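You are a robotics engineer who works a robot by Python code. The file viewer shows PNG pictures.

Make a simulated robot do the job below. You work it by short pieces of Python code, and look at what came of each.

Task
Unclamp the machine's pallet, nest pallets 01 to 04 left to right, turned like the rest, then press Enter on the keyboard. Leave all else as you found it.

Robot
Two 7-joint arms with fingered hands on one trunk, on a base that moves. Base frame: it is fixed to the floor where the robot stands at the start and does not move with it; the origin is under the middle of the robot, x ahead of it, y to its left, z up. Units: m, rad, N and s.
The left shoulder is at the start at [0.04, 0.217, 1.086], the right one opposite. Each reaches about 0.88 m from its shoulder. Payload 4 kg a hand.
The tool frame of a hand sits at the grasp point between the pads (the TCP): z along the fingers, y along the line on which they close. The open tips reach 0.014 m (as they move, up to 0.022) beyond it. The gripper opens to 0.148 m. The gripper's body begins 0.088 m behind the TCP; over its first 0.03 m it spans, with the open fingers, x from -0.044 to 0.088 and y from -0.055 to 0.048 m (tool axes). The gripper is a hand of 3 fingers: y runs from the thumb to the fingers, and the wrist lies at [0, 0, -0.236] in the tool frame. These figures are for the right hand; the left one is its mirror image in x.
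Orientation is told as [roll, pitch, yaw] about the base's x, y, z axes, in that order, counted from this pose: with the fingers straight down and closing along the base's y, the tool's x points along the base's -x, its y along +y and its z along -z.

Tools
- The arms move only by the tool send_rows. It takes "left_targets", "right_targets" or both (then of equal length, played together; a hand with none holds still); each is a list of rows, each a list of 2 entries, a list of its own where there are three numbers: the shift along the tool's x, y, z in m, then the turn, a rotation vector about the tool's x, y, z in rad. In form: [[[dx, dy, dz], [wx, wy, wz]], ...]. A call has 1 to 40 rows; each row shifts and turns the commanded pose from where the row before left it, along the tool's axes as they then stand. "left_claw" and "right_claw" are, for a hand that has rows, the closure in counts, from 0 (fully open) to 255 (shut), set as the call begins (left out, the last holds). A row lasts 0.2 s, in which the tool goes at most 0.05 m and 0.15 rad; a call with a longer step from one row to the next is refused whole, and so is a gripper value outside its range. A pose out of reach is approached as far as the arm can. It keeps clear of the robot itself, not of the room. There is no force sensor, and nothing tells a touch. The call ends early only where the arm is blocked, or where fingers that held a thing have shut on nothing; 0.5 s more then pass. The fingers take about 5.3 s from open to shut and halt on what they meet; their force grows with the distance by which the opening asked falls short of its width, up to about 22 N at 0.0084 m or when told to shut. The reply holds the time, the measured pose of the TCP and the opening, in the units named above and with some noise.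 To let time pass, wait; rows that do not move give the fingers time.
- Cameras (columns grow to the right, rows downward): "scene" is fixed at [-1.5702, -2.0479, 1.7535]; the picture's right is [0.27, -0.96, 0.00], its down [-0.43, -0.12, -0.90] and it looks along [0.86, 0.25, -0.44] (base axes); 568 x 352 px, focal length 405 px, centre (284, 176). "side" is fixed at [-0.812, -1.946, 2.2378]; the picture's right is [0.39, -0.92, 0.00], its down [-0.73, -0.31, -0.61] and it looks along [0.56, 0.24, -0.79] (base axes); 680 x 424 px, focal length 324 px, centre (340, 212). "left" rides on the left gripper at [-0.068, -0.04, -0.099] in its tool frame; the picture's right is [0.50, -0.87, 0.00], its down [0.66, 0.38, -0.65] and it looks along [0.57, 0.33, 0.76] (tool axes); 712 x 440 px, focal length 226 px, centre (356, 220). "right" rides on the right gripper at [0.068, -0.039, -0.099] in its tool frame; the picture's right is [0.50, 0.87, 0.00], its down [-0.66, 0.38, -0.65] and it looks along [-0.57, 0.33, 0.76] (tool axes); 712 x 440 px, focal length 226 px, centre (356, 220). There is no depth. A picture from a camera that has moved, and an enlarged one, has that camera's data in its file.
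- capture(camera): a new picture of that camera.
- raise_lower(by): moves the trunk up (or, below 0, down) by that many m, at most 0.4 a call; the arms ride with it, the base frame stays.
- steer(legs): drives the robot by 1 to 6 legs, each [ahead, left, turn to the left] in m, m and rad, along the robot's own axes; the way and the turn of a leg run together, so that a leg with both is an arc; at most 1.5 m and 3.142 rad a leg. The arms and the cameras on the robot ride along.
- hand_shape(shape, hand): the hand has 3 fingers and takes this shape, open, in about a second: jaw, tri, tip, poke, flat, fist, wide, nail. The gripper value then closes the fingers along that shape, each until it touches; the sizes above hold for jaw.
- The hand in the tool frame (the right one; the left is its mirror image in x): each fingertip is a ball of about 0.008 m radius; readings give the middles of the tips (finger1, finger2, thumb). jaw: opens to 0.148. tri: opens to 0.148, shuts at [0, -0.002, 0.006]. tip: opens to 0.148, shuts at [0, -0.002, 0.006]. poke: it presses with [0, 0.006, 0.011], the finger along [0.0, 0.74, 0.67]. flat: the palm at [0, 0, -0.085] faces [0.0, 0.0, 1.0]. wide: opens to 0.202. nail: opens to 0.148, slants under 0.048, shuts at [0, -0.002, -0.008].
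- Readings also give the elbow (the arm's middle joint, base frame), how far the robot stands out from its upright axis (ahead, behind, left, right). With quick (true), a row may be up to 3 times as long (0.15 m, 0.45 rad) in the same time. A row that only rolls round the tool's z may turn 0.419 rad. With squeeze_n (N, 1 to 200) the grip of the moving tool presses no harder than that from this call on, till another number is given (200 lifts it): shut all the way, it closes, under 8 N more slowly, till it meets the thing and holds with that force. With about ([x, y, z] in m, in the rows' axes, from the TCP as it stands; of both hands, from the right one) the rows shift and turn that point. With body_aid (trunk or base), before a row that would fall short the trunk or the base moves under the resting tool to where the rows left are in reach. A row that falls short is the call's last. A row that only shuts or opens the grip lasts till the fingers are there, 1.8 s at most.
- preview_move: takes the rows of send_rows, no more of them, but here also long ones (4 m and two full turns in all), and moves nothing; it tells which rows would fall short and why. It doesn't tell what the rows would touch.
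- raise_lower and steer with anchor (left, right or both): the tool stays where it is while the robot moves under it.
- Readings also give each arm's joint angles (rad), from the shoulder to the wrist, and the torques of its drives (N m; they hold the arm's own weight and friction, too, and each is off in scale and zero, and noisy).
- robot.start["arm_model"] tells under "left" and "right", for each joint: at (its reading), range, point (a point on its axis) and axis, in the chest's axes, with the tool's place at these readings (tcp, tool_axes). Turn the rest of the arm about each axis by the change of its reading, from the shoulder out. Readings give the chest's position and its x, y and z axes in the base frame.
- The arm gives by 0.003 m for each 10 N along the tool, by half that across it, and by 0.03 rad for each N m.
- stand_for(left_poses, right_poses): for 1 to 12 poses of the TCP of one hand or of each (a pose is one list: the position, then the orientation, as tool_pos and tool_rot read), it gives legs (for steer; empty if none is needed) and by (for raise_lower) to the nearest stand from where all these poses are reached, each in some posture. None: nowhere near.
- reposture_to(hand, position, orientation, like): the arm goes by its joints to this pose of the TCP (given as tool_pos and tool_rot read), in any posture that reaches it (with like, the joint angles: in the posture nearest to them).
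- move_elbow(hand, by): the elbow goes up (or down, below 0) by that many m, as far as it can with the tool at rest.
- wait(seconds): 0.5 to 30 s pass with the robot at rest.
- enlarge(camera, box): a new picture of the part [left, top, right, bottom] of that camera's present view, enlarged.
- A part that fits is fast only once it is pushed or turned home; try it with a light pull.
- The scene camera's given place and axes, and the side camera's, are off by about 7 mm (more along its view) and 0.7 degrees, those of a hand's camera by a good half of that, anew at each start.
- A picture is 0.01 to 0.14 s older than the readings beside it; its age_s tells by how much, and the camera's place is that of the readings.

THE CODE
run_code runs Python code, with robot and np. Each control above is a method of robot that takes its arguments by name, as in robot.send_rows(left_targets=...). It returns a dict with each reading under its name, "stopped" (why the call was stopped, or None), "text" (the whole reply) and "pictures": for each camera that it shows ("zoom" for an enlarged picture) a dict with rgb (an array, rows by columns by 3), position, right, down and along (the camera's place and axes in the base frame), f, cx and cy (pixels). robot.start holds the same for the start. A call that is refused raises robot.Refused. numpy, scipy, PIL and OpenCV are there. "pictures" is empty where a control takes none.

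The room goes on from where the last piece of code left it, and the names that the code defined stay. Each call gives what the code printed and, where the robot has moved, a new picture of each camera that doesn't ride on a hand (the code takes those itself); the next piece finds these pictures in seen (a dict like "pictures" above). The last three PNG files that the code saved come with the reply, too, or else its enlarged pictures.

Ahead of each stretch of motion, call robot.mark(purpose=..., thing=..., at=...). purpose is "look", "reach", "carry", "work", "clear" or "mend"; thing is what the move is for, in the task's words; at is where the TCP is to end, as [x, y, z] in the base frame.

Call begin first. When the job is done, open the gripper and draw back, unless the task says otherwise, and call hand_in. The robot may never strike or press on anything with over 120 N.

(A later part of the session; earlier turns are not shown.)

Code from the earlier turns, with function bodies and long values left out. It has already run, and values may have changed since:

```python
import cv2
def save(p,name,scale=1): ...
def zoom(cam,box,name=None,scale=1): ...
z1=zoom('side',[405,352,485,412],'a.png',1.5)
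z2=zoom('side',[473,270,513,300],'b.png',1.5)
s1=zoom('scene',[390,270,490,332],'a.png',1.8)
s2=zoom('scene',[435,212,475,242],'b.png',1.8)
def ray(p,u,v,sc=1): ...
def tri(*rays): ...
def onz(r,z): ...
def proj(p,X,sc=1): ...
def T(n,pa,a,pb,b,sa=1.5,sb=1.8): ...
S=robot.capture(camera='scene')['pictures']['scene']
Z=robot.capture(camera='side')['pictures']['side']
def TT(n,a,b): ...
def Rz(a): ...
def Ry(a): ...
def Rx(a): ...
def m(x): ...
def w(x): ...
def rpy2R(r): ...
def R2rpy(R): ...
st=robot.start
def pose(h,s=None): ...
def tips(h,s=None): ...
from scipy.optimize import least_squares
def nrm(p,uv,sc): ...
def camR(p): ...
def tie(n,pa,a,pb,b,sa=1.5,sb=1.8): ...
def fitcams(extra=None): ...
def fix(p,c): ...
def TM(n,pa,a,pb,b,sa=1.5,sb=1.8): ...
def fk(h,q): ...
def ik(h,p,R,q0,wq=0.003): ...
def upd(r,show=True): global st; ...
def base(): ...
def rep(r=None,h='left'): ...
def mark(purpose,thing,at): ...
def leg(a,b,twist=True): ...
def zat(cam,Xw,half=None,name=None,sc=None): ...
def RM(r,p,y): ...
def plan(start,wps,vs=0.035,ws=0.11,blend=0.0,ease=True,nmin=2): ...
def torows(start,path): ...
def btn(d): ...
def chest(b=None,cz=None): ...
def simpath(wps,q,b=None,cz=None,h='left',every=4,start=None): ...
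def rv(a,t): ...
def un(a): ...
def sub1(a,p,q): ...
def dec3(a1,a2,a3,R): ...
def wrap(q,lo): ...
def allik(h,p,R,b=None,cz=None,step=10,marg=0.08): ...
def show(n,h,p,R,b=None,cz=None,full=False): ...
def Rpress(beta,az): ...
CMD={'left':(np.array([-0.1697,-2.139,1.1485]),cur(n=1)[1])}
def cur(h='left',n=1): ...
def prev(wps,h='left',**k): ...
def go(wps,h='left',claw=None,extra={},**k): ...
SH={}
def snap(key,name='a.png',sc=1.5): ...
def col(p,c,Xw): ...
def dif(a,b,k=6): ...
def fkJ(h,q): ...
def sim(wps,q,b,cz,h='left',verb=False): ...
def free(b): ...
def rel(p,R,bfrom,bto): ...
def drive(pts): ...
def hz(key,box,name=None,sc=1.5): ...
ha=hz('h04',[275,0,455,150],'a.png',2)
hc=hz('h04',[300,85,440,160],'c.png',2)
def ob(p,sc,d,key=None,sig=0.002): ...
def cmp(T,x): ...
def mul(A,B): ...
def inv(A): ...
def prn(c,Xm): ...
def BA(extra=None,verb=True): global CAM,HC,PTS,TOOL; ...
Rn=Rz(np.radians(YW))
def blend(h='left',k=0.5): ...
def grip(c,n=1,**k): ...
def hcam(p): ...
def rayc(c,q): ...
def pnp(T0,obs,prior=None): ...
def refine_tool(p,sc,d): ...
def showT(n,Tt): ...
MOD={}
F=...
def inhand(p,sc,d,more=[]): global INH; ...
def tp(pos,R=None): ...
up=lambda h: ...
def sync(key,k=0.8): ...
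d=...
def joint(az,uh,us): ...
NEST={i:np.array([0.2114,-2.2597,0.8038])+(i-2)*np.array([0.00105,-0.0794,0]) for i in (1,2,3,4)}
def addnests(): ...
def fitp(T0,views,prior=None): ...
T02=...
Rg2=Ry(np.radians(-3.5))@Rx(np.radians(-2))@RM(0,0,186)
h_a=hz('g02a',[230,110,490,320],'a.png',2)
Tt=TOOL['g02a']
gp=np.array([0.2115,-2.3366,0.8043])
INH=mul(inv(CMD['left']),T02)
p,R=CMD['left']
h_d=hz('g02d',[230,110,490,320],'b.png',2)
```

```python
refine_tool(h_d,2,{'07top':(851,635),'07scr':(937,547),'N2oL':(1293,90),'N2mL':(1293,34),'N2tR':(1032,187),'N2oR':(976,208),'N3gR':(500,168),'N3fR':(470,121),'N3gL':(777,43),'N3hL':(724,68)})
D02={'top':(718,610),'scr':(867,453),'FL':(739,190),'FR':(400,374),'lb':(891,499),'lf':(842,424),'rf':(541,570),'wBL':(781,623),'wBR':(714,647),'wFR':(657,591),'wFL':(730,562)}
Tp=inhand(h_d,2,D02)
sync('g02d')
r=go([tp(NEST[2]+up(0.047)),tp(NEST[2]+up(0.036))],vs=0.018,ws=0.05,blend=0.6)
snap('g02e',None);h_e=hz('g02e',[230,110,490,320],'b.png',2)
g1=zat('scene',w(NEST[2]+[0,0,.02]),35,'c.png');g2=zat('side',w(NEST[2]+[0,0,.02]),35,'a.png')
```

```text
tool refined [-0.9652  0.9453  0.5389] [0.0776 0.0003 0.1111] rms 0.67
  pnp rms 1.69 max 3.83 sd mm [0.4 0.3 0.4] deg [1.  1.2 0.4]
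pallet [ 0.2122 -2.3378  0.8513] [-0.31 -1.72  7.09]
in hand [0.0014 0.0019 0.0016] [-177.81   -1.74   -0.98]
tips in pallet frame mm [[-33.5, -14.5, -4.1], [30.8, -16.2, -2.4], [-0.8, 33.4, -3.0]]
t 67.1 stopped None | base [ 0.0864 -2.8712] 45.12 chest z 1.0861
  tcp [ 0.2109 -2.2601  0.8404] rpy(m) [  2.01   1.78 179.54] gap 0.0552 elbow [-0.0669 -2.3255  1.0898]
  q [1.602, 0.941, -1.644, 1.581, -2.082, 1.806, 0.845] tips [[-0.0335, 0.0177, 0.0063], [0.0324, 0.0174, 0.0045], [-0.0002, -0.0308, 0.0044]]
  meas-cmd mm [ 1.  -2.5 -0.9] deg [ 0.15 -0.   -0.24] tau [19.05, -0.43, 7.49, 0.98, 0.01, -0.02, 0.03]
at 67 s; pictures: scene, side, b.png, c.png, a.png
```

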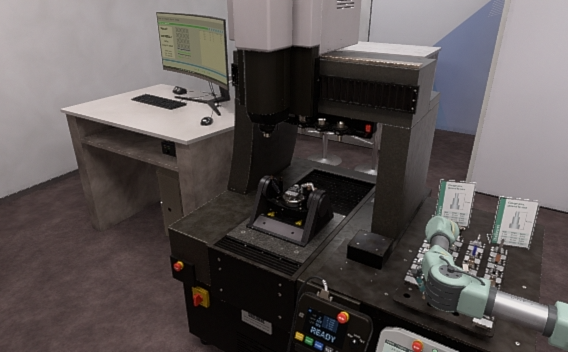

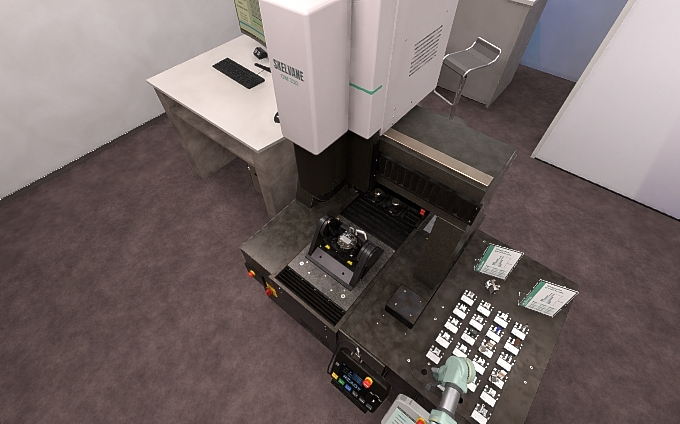

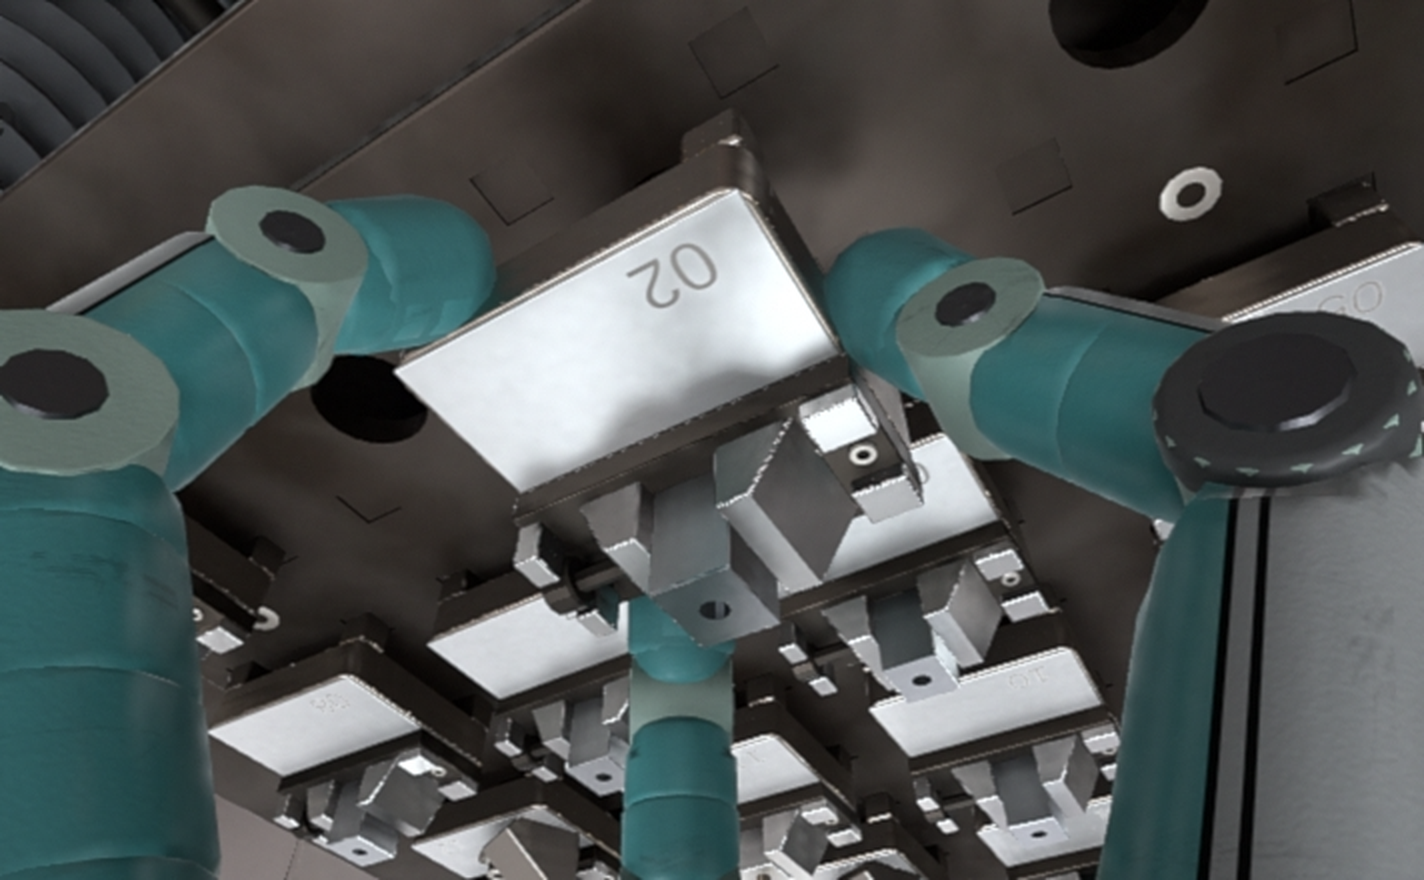

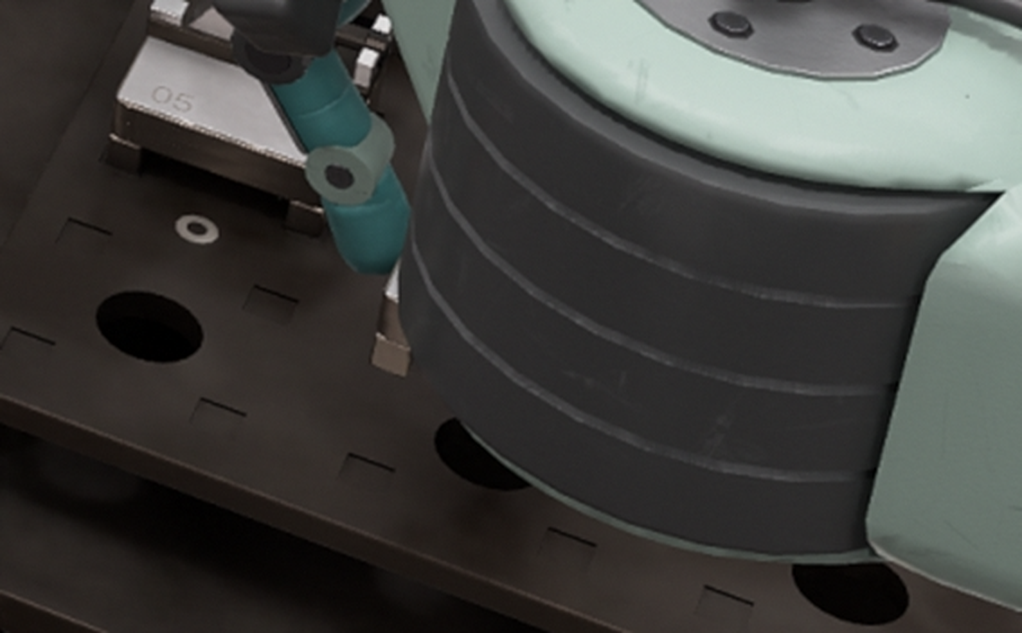

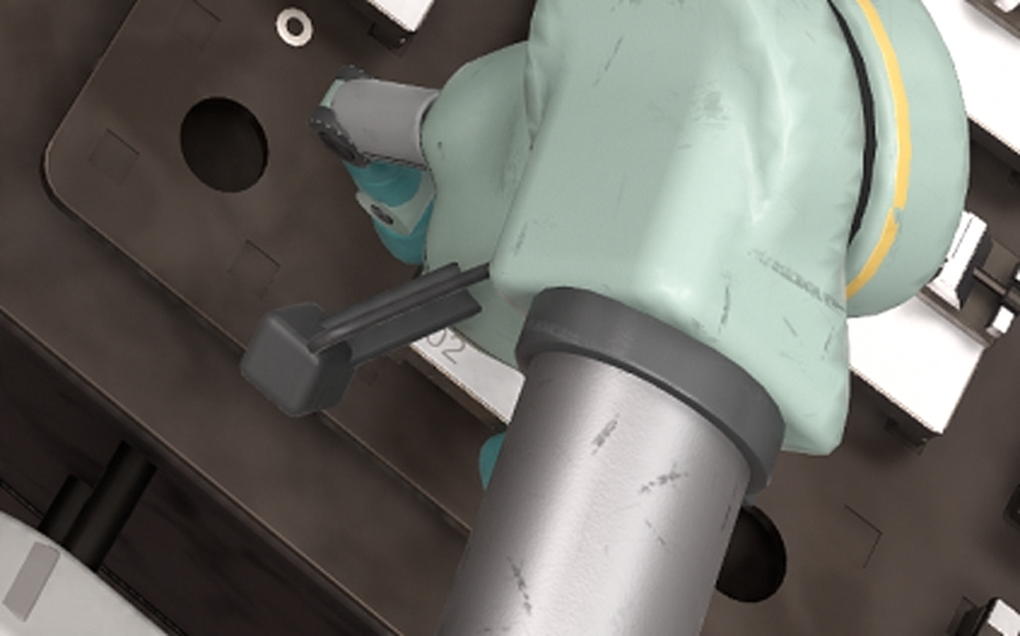

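```python
refine_tool(h_e,2,{'washer1':(1191,194),'06top':(921,680),'06scr':(1010,579),'07top':(603,777),'N1oL':(1356,50),'N1tR':(1072,186),'N1oR':(1013,214),'N2gR':(508,225),'N2fR':(471,179),'N2gL':(779,66),'N2hL':(726,98),'N3oR':(369,523)})
D02e={'top':(714,610),'scr':(863,455),'FL':(735,191),'FR':(397,373),'lb':(887,500),'lf':(838,425),'rf':(536,571),'wBL':(778,623),'wBR':(710,648),'wFR':(653,592),'wFL':(726,563)}
def box(b):
    return {k:v for k,v in zoom('left',b).items() if k!='rgb'}
pA=box([230,120,480,290]);pB=box([230,100,480,270]);pC=box([200,20,520,260])
VIEWS=[([(pA,mul(TOOL.get('g04a',SH['g04a']['tool']),HC),1.5,{n:a for n,(a,b) in F.items()}),(hc,hcam(hc),2,{n:b for n,(a,b) in F.items()}),(z1,CAM['side'],1.5,{'top':(331,157),'scr':(269,127),'lb':(280,107),'lf':(259,143),'rb':(393,193),'rf':(373,227),'FL':(206,209),'FR':(323,306)}),(s1,CAM['scene'],1.8,{'top':(201,138),'scr':(127,156),'lb':(136,136),'lf':(120,165),'rb':(277,180),'rf':(264,206),'FL':(80,234),'FR':(238,292)})],(NEST[1],Rn)),
 ([(h_e,hcam(h_e),2,D02e)],(NEST[2]+up(.036),Rn)),([(h_d,hcam(h_d),2,D02)],Tp),
 ([(pB,mul(TOOL['g04e'],HC),1.5,d)],(NEST[4]+up(.007),Rn)),
 ([(pC,mul(TOOL['p02'],HC),2,{'top':(741,638),'scr':(831,535),'FL':(732,350),'FR':(525,511),'lb':(851,567),'lf':(810,505),'rb':(666,686),'rf':(623,643),'wBL':(783,645),'wBR':(737,674),'wFR':(698,631),'wFL':(745,599)})],T02),
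 ([(ha,hcam(ha),2,{'top':(1105,75),'scr':(919,81),'FL':(871,397),'FR':(1177,394),'lf':(915,153),'rf':(1245,143),'wBL':(1071,6),'wBR':(1157,4),'wFR':(1137,140),'wFL':(1055,141)}),(z1,CAM['side'],1.5,{'top':(620,123),'scr':(553,94),'lb':(563,75),'lf':(545,110),'rb':(681,161),'rf':(664,192)})],(NEST[2]+[.0795,0.001,0],Rn))]
def mk(t):
    xc,wx,wy,zw,ys,zs,lx,yl,zl,rx,yr,zr,jx,jy,zj,c=t/1000
    return dict(top=(xc,0,zw),wBL=(xc+wx,wy,zw),wBR=(xc+wx,-wy,zw),wFL=(xc-wx,wy,zw),wFR=(xc-wx,-wy,zw),scr=(xc,ys,zs),lb=(xc+lx,yl,zl),lf=(xc-lx,yl,zl),rb=(xc+rx,-yr,zr),rf=(xc-rx,-yr,zr),jLB=(xc+jx,jy,zj),jRB=(xc+jx,-jy,zj),jLF=(xc-jx,jy,zj),jRF=(xc-jx,-jy,zj),FL=(-c,c,0),FR=(-c,-c,0))
t0=np.array([13,6.6,5.7,23.4,23,6.4,8.1,23.1,8,7.3,25.2,12.5,10,11,15.8,26.2])
def res(x):
    Mo=mk(x[:16]);r=[(x[:16]-t0)/2]
    for i,(vs,T0) in enumerate(VIEWS):
        Tt=cmp(T0,x[16+6*i:22+6*i]*[.001,.001,.001,.02,.02,.02])
        if i in (0,5): r.append(x[19+6*i:21+6*i]/0.1)
        for g,c,s,dd in vs:
            for n,uv in dd.items(): r.append((prn(c,Tt[0]+Tt[1]@Mo[n])-nrm(g,uv,s))/(.0004 if c[0][2]>1.5 else .0015))
    return np.concatenate(r)
o=least_squares(res,np.r_[t0,np.zeros(6*len(VIEWS))],loss='soft_l1');print(o.x[:16].round(2),o.fun.std());print(o.x[16:].reshape(-1,6).round(2))
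MOD={k:np.array(v) for k,v in mk(o.x[:16]).items()}
Tp=inhand(h_e,2,D02e);print(NEST[2])
save(h_e,'b.png',0.5)
```

```text
tool refined [-1.6854  1.4417  0.2957] [ 0.1008 -0.0046  0.0792] rms 0.68
[13.48  6.91  5.61 22.88 23.    6.05  8.03 23.02  7.84  7.47 25.07 11.59 10.61 10.89 16.48 25.91] 0.8435059260781442
[[-0.44 -0.19  1.22 -0.03 -0.    0.02]
 [-1.49 -1.61 -0.09  0.06  0.44 -0.19]
 [-0.65 -0.09  0.52 -0.02  0.69  0.28]
 [-0.15 -0.7   1.18  0.37 -0.34  0.29]
 [-0.55 -0.26  0.65 -0.29  0.28  0.31]
 [-0.22  0.02  0.58 -0.02 -0.    0.46]]
  pnp rms 0.79 max 2.64 sd mm [0.3 0.2 0.3] deg [0.6 0.7 0.4]
pallet [ 0.2099 -2.2613  0.8397] [0.05 0.51 0.49]
in hand [0.0007 0.0026 0.0011] [-178.02   -2.25   -1.11]
tips in pallet frame mm [[-34.2, -14.7, -6.0], [31.5, -15.5, -1.6], [-0.1, 33.3, -4.5]]
[ 0.2114 -2.2597  0.8038]
at 67 s; pictures: b.png
```

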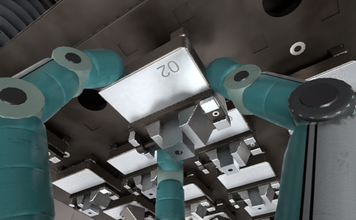

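```python
for i in NEST: NEST[i][2]=0.8045
sync('g02e',0.9)
r=go([tp(NEST[2]+up(0.030)),tp(NEST[2]+up(0.006))],vs=0.009,ws=0.04)
snap('g02f',None);h_f=hz('g02f',[230,110,490,320],'b.png',2)
def track(pa,pb,sc,d,win=14):
    A=cv2.cvtColor(pa['rgb'],cv2.COLOR_RGB2GRAY).astype(np.float32);B=cv2.cvtColor(pb['rgb'],cv2.COLOR_RGB2GRAY).astype(np.float32);out={}
    for n,uv in d.items():
        c=(uv[0]/sc,uv[1]/sc);t=cv2.getRectSubPix(A,(2*win+1,)*2,c);s=cv2.getRectSubPix(B,(2*win+17,)*2,c)
        mt=cv2.resize(cv2.matchTemplate(s,t,cv2.TM_CCOEFF_NORMED),None,fx=5,fy=5,interpolation=cv2.INTER_CUBIC);_,v,_,l=cv2.minMaxLoc(mt)
        if v>0.85: out[n]=(uv[0]+sc*((l[0]-2)/5-8),uv[1]+sc*((l[1]-2)/5-8))
    print('tracked',{n:(round(out[n][0]-d[n][0],1),round(out[n][1]-d[n][1],1)) for n in out});return out
D02f=track(h_e,h_f,2,D02e)
```

```text
t 68.9 stopped None | base [ 0.0864 -2.8712] 45.12 chest z 1.0861
  tcp [ 0.2114 -2.2582  0.8109] rpy(m) [   2.18    2.35 -179.95] gap 0.0552 elbow [-0.0684 -2.3247  1.0744]
  q [1.532, 0.937, -1.63, 1.564, -2.084, 1.733, 0.873] tips [[-0.0335, 0.0177, 0.0063], [0.0324, 0.0174, 0.0045], [-0.0002, -0.0308, 0.0044]]
  meas-cmd mm [ 0.7 -1.2 -0.6] deg [-0.24 -0.07  0.37] tau [19.97, 0.64, 7.33, 0.61, 0.03, 0.12, -0.08]
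tracked {'top': (-0.8, -2.4), 'scr': (-0.8, -0.8), 'FL': (-0.8, -1.2), 'FR': (0.4, -0.4), 'lf': (-0.8, -0.8), 'rf': (0.8, 0.8), 'wFL': (0.8, 0.0)}
at 69 s; pictures: scene, side, b.png
```

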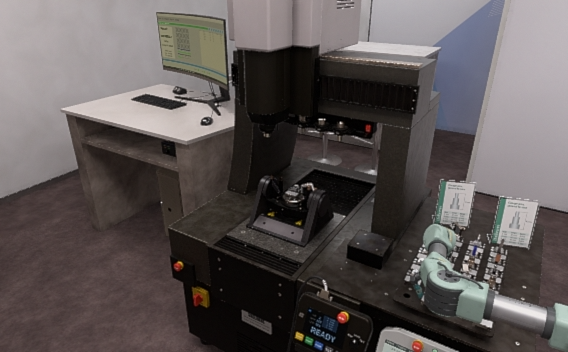

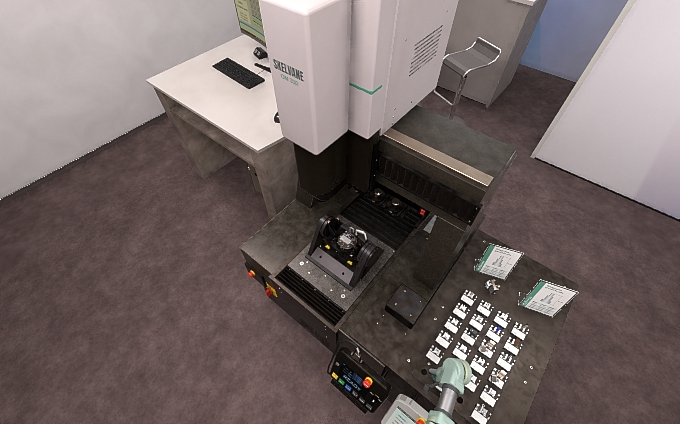

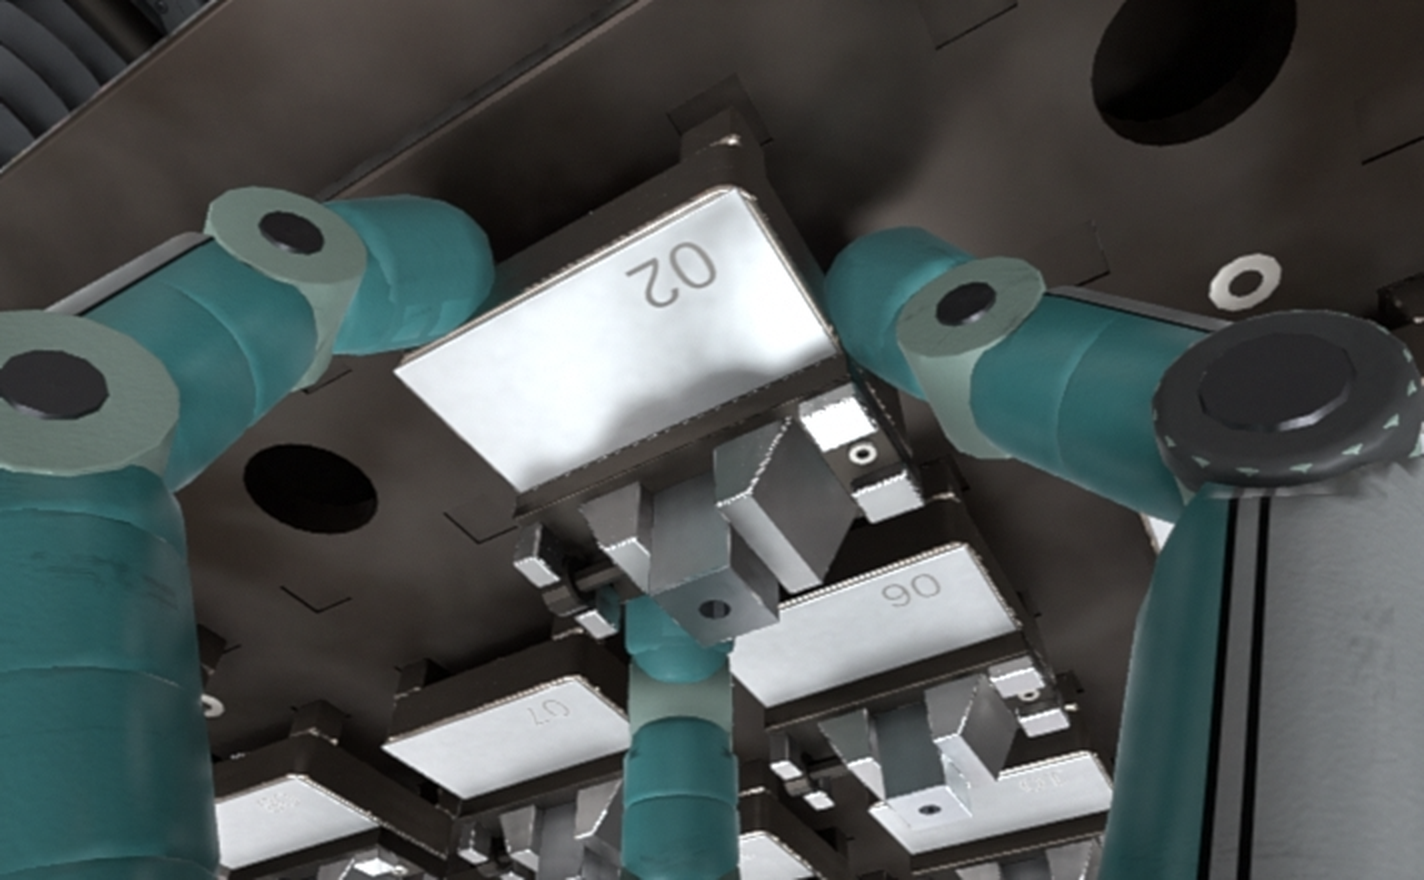

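```python
refine_tool(h_f,2,{'washer1':(1245,282),'06top':(929,809),'06scr':(1029,695),'N1tR':(1109,273),'N2fL':(736,75),'N2gL':(773,140),'N2kL':(668,117),'N1gR':(937,49),'N3oR':(317,612),'N3tL':(480,542)})
showT('pallet',mul(TOOL['g02f'],INH));print(NEST[2])
sync('g02f',0.9)
r=go([tp(NEST[2]+[-0.0003,0,-0.0015])],vs=0.004,ease=False)
snap('g02g',None);h_g=hz('g02g',[230,110,490,320],'a.png',1.5)
mark('clear','pallet 02',NEST[2]+up(0.08))
r=grip(130,1)
snap('g02h',None);h_h=hz('g02h',[230,110,490,320],'b.png',2)
```

```text
tool refined [-0.2773  1.3635  0.4847] [0.01   0.0466 0.099 ] rms 0.83
pallet [ 0.2119 -2.2595  0.8104] [-0.22 -0.11  0.98]
[ 0.2114 -2.2597  0.8045]
t 69.7 stopped None | base [ 0.0864 -2.8712] 45.12 chest z 1.0861
  tcp [ 0.2116 -2.2574  0.8046] rpy(m) [  1.89   2.12 179.42] gap 0.0551 elbow [-0.0652 -2.3279  1.0742]
  q [1.522, 0.934, -1.634, 1.564, -2.091, 1.723, 0.871] tips [[-0.032, 0.0176, 0.0059], [0.0319, 0.0197, 0.0064], [-0.0002, -0.0308, 0.0044]]
  meas-cmd mm [ 1.2 -0.3  0.6] deg [ 0.05  0.16 -0.24] tau [18.56, 0.73, 7.17, 0.65, 0.22, -0.01, -0.05]
t 71.0 stopped None | base [ 0.0864 -2.8712] 45.12 chest z 1.0861
  tcp [ 0.212  -2.2581  0.8046] rpy(m) [  1.89   2.12 179.42] gap 0.0723 elbow [-0.0682 -2.3295  1.0728]
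  q [1.518, 0.934, -1.634, 1.564, -2.093, 1.721, 0.874] tips [[-0.0391, 0.0219, 0.0056], [0.0375, 0.0231, 0.0056], [-0.0007, -0.0422, 0.0067]]
  radii [0.0448 0.044  0.0422] tau [17.87, -0.11, 5.78, 0.61, 0.08, 0.05, -0.06]
at 71 s; pictures: scene, side, a.png, b.png
```

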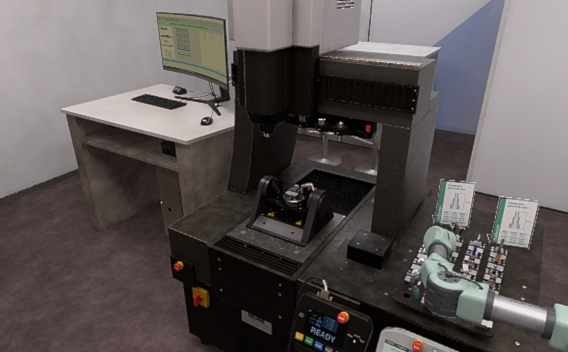

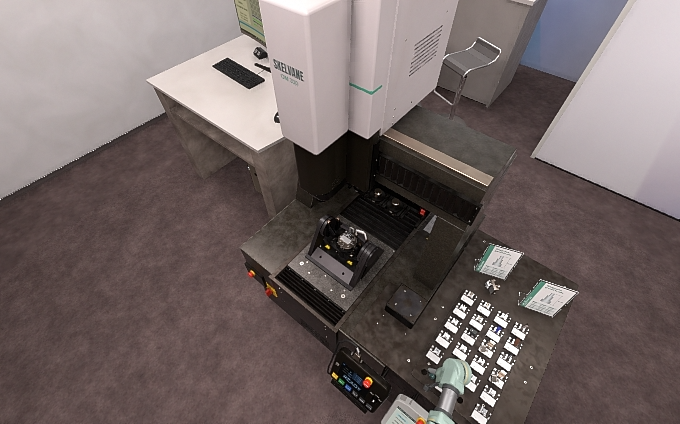

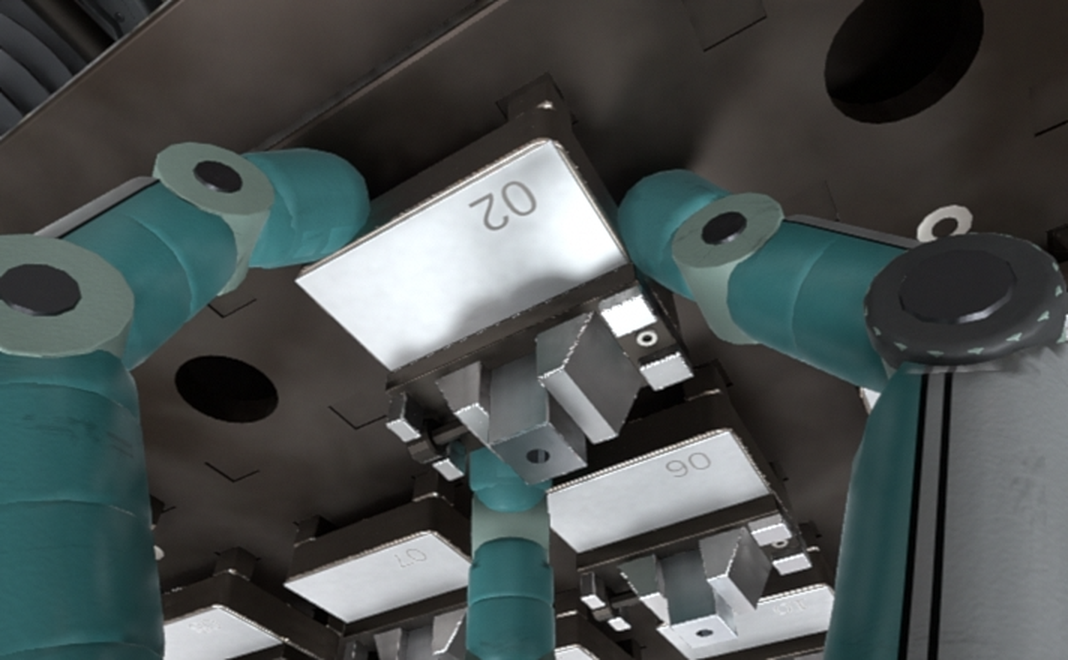

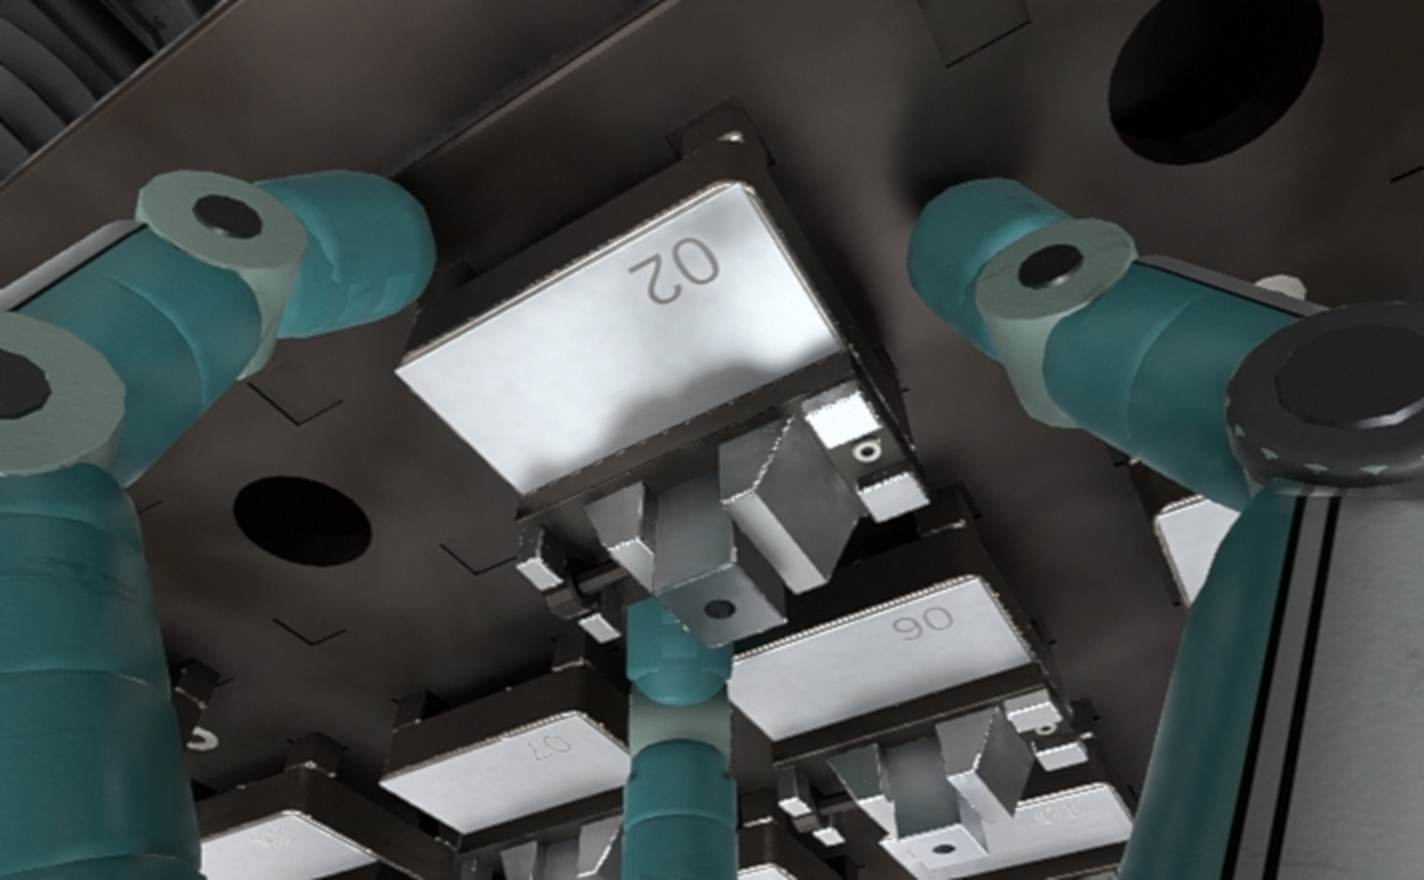

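```python
R01=Rz(np.radians(41))@Rx(np.radians(-90));print(R01)
V01=[(z2,'side',1.5,{'top':(341,318),'FR':(549,422),'FL':(461,516),'rb':(434,231),'rf':(458,292)}),(s2,'scene',1.8,{'top':(385,357),'FR':(620,345),'rb':(453,227),'rf':(493,264)})]
T01=fitp((np.array([0.745,-2.234,0.777]),R01),[(g,c,s,{k:v for k,v in dd.items() if k[0]!='r'}) for g,c,s,dd in V01],prior=[.01,.01,.01,.01,.2,.01]);showT('01',T01)
ball=TM('ball',z2,(632,352),s2,(695,362));print('ball in pallet',(ball-T01[0])@T01[1]*1000)
for n,a,b in [('s1BR',(756,219),(794,331)),('s1BL',(106,19),(65,246)),('footB',(563,236),(583,222)),('footF',(635,417),(712,337))]:
    x=TM(n,z2,a,s2,b);print('   in pallet',(x-T01[0])@T01[1]*1000)
print('ball r',39/1.5/z2['f']*((ball-CAM['side'][0])@CAM['side'][1][:,2]))
def grasp_from(F1,F2,Th):
    F1,F2,Th=[np.array(t)/1000 for t in (F1,F2,Th)]
    x=un(F2-F1);mid=(F1+F2)/2;y=mid-Th;y=un(y-x*(x@y));z=np.cross(x,y)
    apex=mid+y*np.linalg.norm(F2-F1)*np.sqrt(3)/2;y=un(apex-Th);x=np.cross(y,z)
    a=(F2-Th);rt=a@y-(a@x)/np.sqrt(3);c=Th+y*rt
    print('radii',[round(float(np.linalg.norm(t-c)),4) for t in (F1,F2,Th)])
    return c-z*0.006,np.array([x,y,z]).T
GB=grasp_from((-34.5,-11,-5.5),(34.5,-10,-4.5),(13.5,0,30.5));showT('GB',GB)
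Tpick=mul(T01,GB);print(Tpick[0],np.degrees(R2rpy(Tpick[1])),Tpick[1][:,2])
def handpts(Tt,r=0.046):
    o={}
    for n,az,dd in (('f1',150,.013),('f2',30,.013),('th',-90,.006)):
        e=np.array([np.cos(np.radians(az)),np.sin(np.radians(az)),0])
        o[n]=e*r+[0,0,.006];o[n+'d']=e*(r+dd)+[0,0,-.012];o[n+'m']=e*(.063+(r-.046)*.4)+[0,0,-.047]
    o['cam']=np.array([-.073,-.042,-.108]);o['wrist']=np.array([0,0,-.236])
    return {n:(Tt[0]+Tt[1]@p).round(3) for n,p in o.items()}
print(handpts(Tpick))
```

```text
[[ 0.7547 -0.     -0.6561]
 [ 0.6561  0.      0.7547]
 [ 0.     -1.      0.    ]]
  pnp rms 0.33 max 0.66 sd mm [0.9 1.5 0.9] deg [0.5 1.3 0.5]
01 [ 0.742  -2.2328  0.7775] [-89.98  -0.12  45.41]
ball [ 0.7696 -2.2617  0.7772] [0.0001, 0.0001]
ball in pallet [ -1.1397   0.2456 -39.9424]
s1BR [ 0.8376 -2.2734  0.7521] [0.0001, 0.0001]
   in pallet [ 38.2251  25.4561 -96.6218]
s1BL [ 0.7879 -2.133   0.7522] [0.0001, 0.0001]
   in pallet [103.2896  25.4778  37.365 ]
footB [ 0.7689 -2.2352  0.8028] [0.0002, 0.0002]
   in pallet [ 17.2836 -25.2712 -20.8485]
footF [ 0.7385 -2.266   0.8017] [0.0001, 0.0001]
   in pallet [-26.0411 -24.2869 -20.8089]
ball r 0.00886590518883814
radii [0.0494, 0.0294, 0.0187]
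GB [ 0.0112 -0.011   0.0144] [-106.4     7.18   -1.52]
[ 0.7396 -2.2148  0.7885] [  16.1818    1.6283 -141.7782] [ 0.1939 -0.2021 -0.96  ]
{'f1': array([ 0.723, -2.258,  0.788]), 'f1d': array([ 0.714, -2.266,  0.807]), 'f1m': array([ 0.706, -2.263,  0.841]), 'f2': array([ 0.786, -2.209,  0.79 ]), 'f2d': array([ 0.795, -2.203,  0.81 ]), 'f2m': array([ 0.792, -2.196,  0.844]), 'th': array([ 0.714, -2.181,  0.77 ]), 'thd': array([ 0.707, -2.173,  0.786]), 'thm': array([ 0.693, -2.157,  0.816]), 'cam': array([ 0.637, -2.206,  0.878]), 'wrist': array([ 0.694, -2.167,  1.015])}
at 71 s; pictures: none, as the robot has not moved
```

```python
psi=np.radians(29)
GB2=grasp_from((34.5,10,-1.5),(-34.5,16,-2.5),(0,-16.4*np.sin(psi),-40-16.4*np.cos(psi)));showT('GB2',GB2)
Tpick=mul(T01,GB2);print(Tpick[0],np.degrees(R2rpy(Tpick[1])),Tpick[1][:,2])
sTR=TM('s1TR',Z,(1047,506),S,(1191,456),2,2.5)
sA=np.array([0.7879,-2.133,0.752]);sB=np.array([0.8376,-2.2734,0.752]);sn=un(np.cross(sB-sA,sTR-sB));print(sn)
for n,p in handpts(Tpick).items(): print(n,p,'sign',round((p-sA)@sn,3))
# resting pose: on the left feet and the stud ball
from scipy.optimize import brentq
th=brentq(lambda t:26.5*np.sin(t)+20.8*np.cos(t)-40*np.cos(t)-8.9,0.3,1.3);hh=(40*np.cos(th)+8.9)/1000;print(np.degrees(th),hh)
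ZT=0.7508
def rest(u,v,yaw): return np.array([u,v,ZT+hh]),Rz(np.radians(yaw))@Rx(-th)
GS=(np.array([0,-0.0005,0.0005]),RM(0,0,0))
q0=np.array(st['left_joint angles'])
def lift(Tt,d): return (Tt[0]+np.array(d),Tt[1])
print('pick')
for b in ((0.55,-2.875,45),(0.62,-2.875,45),(0.55,-2.875,30)):
  for cz in (1.085,):
    q,i=sim([lift(Tpick,[-0.04,0.0,0.17]),Tpick],[2.0,0.8,-2.0,1.2,-1.83,1.9,-2.0],np.r_[b[:2],np.radians(b[2])],cz,verb=True);print(b,cz,i)
qc=q
for b in ((-0.33,-1.925,-60),(-0.34,-2.2,-20),(-0.34,-2.3,0),(-0.34,-2.05,-40)):
  for yaw in (0,30,60):
    Tr=rest(0.25,-2.02,yaw);Ta=mul(Tr,GB2);Tb=mul(Tr,GS);Tc=mul((NEST[1],Rn),GS)
    q,i=sim([lift(Ta,up(.15)),Ta,Tb,lift(Tb,up(.06)),lift(Tc,up(.06)),Tc],qc,np.r_[b[:2],np.radians(b[2])],1.085,verb=(yaw==0));print(b,yaw,{k:float(v) for k,v in i.items()})
```

```text
radii [0.0394, 0.0406, 0.0364]
GB2 [-0.0002 -0.     -0.0183] [111.74   1.31 175.22]
[ 0.7549 -2.2458  0.7775] [-21.8326  -4.8996  46.7207] [ 0.3251 -0.1972 -0.9249]
s1TR [ 0.868  -2.2605  0.9649] [0.001, 0.001]
[-0.9316 -0.3298  0.153 ]
f1 [ 0.769 -2.203  0.767] sign 0.043
f1d [ 0.767 -2.187  0.782] sign 0.042
f1m [ 0.756 -2.176  0.814] sign 0.053
f2 [ 0.715 -2.261  0.76 ] sign 0.111
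f2d [ 0.697 -2.261  0.773] sign 0.13
f2m [ 0.682 -2.255  0.805] sign 0.147
th [ 0.787 -2.277  0.789] sign 0.054
thd [ 0.785 -2.278  0.808] sign 0.059
thm [ 0.781 -2.278  0.844] sign 0.068
cam [ 0.797 -2.199  0.899] sign 0.036
wrist [ 0.678 -2.199  0.996] sign 0.161
51.70579225891154 0.033687987698173216
pick
[ 0.715 -2.246  0.947] [ 1.84  0.94 -1.76  1.34 -1.62  1.68 -1.69] el [ 0.39 -2.33  1.14] 0.0
[ 0.755 -2.246  0.777] [ 1.49  0.83 -1.73  1.23 -1.58  1.32 -1.64] el [ 0.44 -2.33  1.06] 0.0
(0.55, -2.875, 45) 1.085 {'err': np.float64(0.0), 'mg': np.float64(0.62), 'sing': np.float64(1.32), 'ez': np.float64(1.06), 'trav': np.float64(0.7)}
[ 0.715 -2.246  0.947] [ 1.9   1.11 -1.81  1.47 -1.63  1.72 -1.74] el [ 0.4  -2.34  1.14] 0.0
[ 0.755 -2.246  0.777] [ 1.52  1.01 -1.8   1.4  -1.55  1.29 -1.66] el [ 0.44 -2.33  1.07] 0.0
(0.62, -2.875, 45) 1.085 {'err': np.float64(0.0), 'mg': np.float64(0.62), 'sing': np.float64(1.29), 'ez': np.float64(1.07), 'trav': np.float64(0.7)}
[ 0.715 -2.246  0.947] [ 2.02  1.36 -1.87  1.57 -1.72  1.75 -1.63] el [ 0.39 -2.31  1.12] 0.0
[ 0.755 -2.246  0.777] [ 1.61  1.24 -1.93  1.49 -1.52  1.19 -1.53] el [ 0.43 -2.3   1.08] 0.0
(0.55, -2.875, 30) 1.085 {'err': np.float64(0.0), 'mg': np.float64(0.6), 'sing': np.float64(1.19), 'ez': np.float64(1.08), 'trav': np.float64(1.1)}
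[ 0.25  -2.034  0.923] [ 2.17  1.14 -2.16  1.87 -2.19  2.2  -0.68] el [ 0.23 -1.82  1.17] 0.0
[ 0.25  -2.034  0.773] [ 1.75  1.14 -2.11  1.85 -2.2   1.8  -0.4 ] el [ 0.24 -1.84  1.1 ] 0.0
[ 0.25  -2.02   0.785] [ 1.8   1.88 -2.27  2.01 -1.26  0.44 -0.98] el [ 0.14 -1.6   1.05] 0.0
[ 0.25  -2.02   0.845] [ 1.71  1.92 -1.99  2.08 -1.38  0.61 -0.84] el [ 0.13 -1.59  1.06] 0.0
[ 0.21  -2.181  0.865] [ 1.71  0.98 -1.72  1.73 -2.09  1.84 -0.36] el [ 0.24 -1.9   1.11] 0.0
[ 0.21  -2.181  0.805] [ 1.57  0.98 -1.72  1.72 -2.11  1.71 -0.29] el [ 0.24 -1.91  1.08] 0.0
(-0.33, -1.925, -60) 0 {'err': 0.0, 'mg': 0.29, 'sing': 0.44, 'ez': 1.05, 'trav': 5.1}
(-0.33, -1.925, -60) 30 {'err': 0.0572, 'mg': 0.0, 'sing': 0.72, 'ez': 1.02, 'trav': 4.7}
(-0.33, -1.925, -60) 60 {'err': 0.2401, 'mg': 0.0, 'sing': 1.22, 'ez': 1.07, 'trav': 5.5}
[ 0.25  -2.034  0.923] [ 2.08  0.79 -2.15  1.72 -2.05  1.89 -1.04] el [ 0.09 -1.87  1.2 ] 0.0
[ 0.25  -2.034  0.773] [ 1.74  0.79 -2.13  1.7  -2.17  1.63 -0.81] el [ 0.11 -1.88  1.12] 0.0
[ 0.25  -2.02   0.785] [ 1.23  1.26 -1.62  1.41 -0.9   1.1  -1.89] el [ 0.01 -1.74  1.04] 0.0
[ 0.25  -2.02   0.845] [ 1.37  1.31 -1.61  1.49 -1.    1.18 -1.76] el [ 0.   -1.73  1.06] 0.0
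[ 0.21  -2.181  0.865] [ 1.84  0.66 -1.93  1.72 -1.87  1.62 -0.69] el [ 0.12 -1.92  1.16] 0.0
[ 0.21  -2.181  0.805] [ 1.72  0.65 -1.95  1.71 -1.93  1.51 -0.63] el [ 0.13 -1.93  1.12] 0.0
(-0.34, -2.2, -20) 0 {'err': 0.0, 'mg': 0.41, 'sing': 1.06, 'ez': 1.04, 'trav': 4.0}
(-0.34, -2.2, -20) 30 {'err': 0.0, 'mg': 0.4, 'sing': 0.35, 'ez': 1.05, 'trav': 4.5}
(-0.34, -2.2, -20) 60 {'err': 0.0761, 'mg': 0.0, 'sing': 0.75, 'ez': 1.05, 'trav': 5.0}
[ 0.25  -2.034  0.923] [ 1.99  0.48 -2.13  1.4  -1.94  1.75 -1.33] el [ 0.01 -1.94  1.21] 0.0
[ 0.25  -2.034  0.773] [ 1.7   0.48 -2.13  1.38 -2.06  1.52 -1.12] el [ 0.04 -1.94  1.11] 0.0
[ 0.25  -2.02   0.785] [ 1.3   0.73 -1.59  0.73 -1.14  1.67 -2.29] el [-0.02 -1.86  1.01] 0.0
[ 0.25  -2.02   0.845] [ 1.41  0.79 -1.59  0.86 -1.16  1.68 -2.18] el [-0.02 -1.84  1.04] 0.0
[ 0.21  -2.181  0.865] [ 1.83  0.39 -1.97  1.47 -1.76  1.56 -1.02] el [ 0.04 -1.97  1.16] 0.0
[ 0.21  -2.181  0.805] [ 1.72  0.38 -1.98  1.47 -1.81  1.47 -0.96] el [ 0.05 -1.97  1.13] 0.0
(-0.34, -2.3, 0) 0 {'err': 0.0, 'mg': 0.44, 'sing': 1.26, 'ez': 1.01, 'trav': 3.8}
(-0.34, -2.3, 0) 30 {'err': 0.0, 'mg': 0.4, 'sing': 0.85, 'ez': 1.0, 'trav': 3.6}
(-0.34, -2.3, 0) 60 {'err': 0.0, 'mg': 0.35, 'sing': 0.48, 'ez': 1.02, 'trav': 4.8}
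[ 0.25  -2.034  0.923] [ 2.12  0.93 -2.15  1.82 -2.09  2.03 -0.8 ] el [ 0.17 -1.83  1.19] 0.0
[ 0.25  -2.034  0.773] [ 1.75  0.93 -2.12  1.8  -2.18  1.72 -0.56] el [ 0.19 -1.85  1.11] 0.0
[ 0.25  -2.02   0.785] [ 1.38  1.55 -1.9   1.79 -0.76  0.6  -1.58] el [ 0.09 -1.65  1.07] 0.0
[ 0.25  -2.02   0.845] [ 1.49  1.62 -1.81  1.87 -1.01  0.75 -1.34] el [ 0.07 -1.64  1.08] 0.0
[ 0.21  -2.181  0.865] [ 1.78  0.78 -1.84  1.73 -1.97  1.72 -0.47] el [ 0.19 -1.9   1.14] 0.0
[ 0.21  -2.181  0.805] [ 1.66  0.78 -1.85  1.72 -2.02  1.61 -0.41] el [ 0.2  -1.91  1.1 ] 0.0
(-0.34, -2.05, -40) 0 {'err': 0.0, 'mg': 0.41, 'sing': 0.6, 'ez': 1.07, 'trav': 4.9}
(-0.34, -2.05, -40) 30 {'err': 0.0001, 'mg': 0.02, 'sing': 0.34, 'ez': 1.07, 'trav': 5.1}
(-0.34, -2.05, -40) 60 {'err': 0.1973, 'mg': 0.0, 'sing': 1.22, 'ez': 1.06, 'trav': 5.0}
at 71 s; pictures: none, as the robot has not moved
```

```python
GB2=grasp_from((34.5,9,-1.5),(-34.5,13,-2.5),(0,-16.4*np.sin(psi),-40-16.4*np.cos(psi)))
Tpick=mul(T01,GB2)
for n,p in handpts(Tpick).items(): print(n,p,'sign',round((p-sA)@sn,3))
bC=np.r_[0.58,-2.875,np.radians(45)]
hov=rel(*lift(Tpick,[-0.045,0.015,0.16]),bC,base());print(hov[0])
p,R=CMD['left']
wp=[(p+up(0.06),R),hov]
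r=prev(wp,blend=1,vs=0.02,ws=0.14)
if 'every row' in r['text']:
    go(wp,blend=1,vs=0.02,ws=0.14)
    mark('reach','pallet 01',Tpick[0])
    drive([(0.58,-2.875,45)])
    snap('h01','a.png')
    g1=zat('scene',w(NEST[3]),50,'c.png');g2=zat('side',w(NEST[3]),45,'b.png')
```

```text
radii [0.0397, 0.0401, 0.0357]
f1 [ 0.769 -2.203  0.768] sign 0.043
f1d [ 0.767 -2.187  0.783] sign 0.042
f1m [ 0.758 -2.177  0.816] sign 0.052
f2 [ 0.714 -2.261  0.763] sign 0.113
f2d [ 0.697 -2.261  0.777] sign 0.131
f2m [ 0.683 -2.256  0.809] sign 0.147
th [ 0.788 -2.278  0.789] sign 0.053
thd [ 0.786 -2.278  0.808] sign 0.058
thm [ 0.784 -2.279  0.844] sign 0.066
cam [ 0.803 -2.2    0.899] sign 0.031
wrist [ 0.688 -2.2    1.   ] sign 0.153
[ 0.2152 -2.2271  0.9389]
22 every row is in reach
left fingertips at the last pose, as now bent (base frame): [[-0.392, -2.163, 0.927], [-0.459, -2.201, 0.923], [-0.396, -2.237, 0.947]]
t 76.1 stopped None | base [ 0.0864 -2.8712] 45.12 chest z 1.0861
  tcp [ 0.2171 -2.2276  0.9391] rpy(m) [-19.54  -3.15  46.38] gap 0.0728 elbow [-0.0863 -2.3299  1.1347]
  q [1.792, 0.981, -1.682, 1.33, -1.735, 1.799, -1.772] tips [[-0.0391, 0.0219, 0.0056], [0.0375, 0.0231, 0.0056], [0.0003, -0.0445, 0.006]]
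  meas-cmd mm [ 1.9 -0.5  0.2] deg [ 0.09  0.43 -0.11] tau [17.25, -2.6, 5.96, 0.18, 0.32, 0.07, -0.04]
t 79.8 stopped None | base [ 0.5744 -2.884 ] 45.06 chest z 1.0867
  tcp [ 0.7104 -2.2371  0.9382] rpy(m) [-19.77  -3.38  46.32] gap 0.0728 elbow [ 0.4078 -2.3387  1.1334]
  q [1.791, 0.983, -1.681, 1.332, -1.731, 1.799, -1.772] tips [[-0.0391, 0.0219, 0.0056], [0.0375, 0.0231, 0.0056], [0.0003, -0.0445, 0.006]]
at 80 s; pictures: scene, side, a.png, c.png, b.png
```

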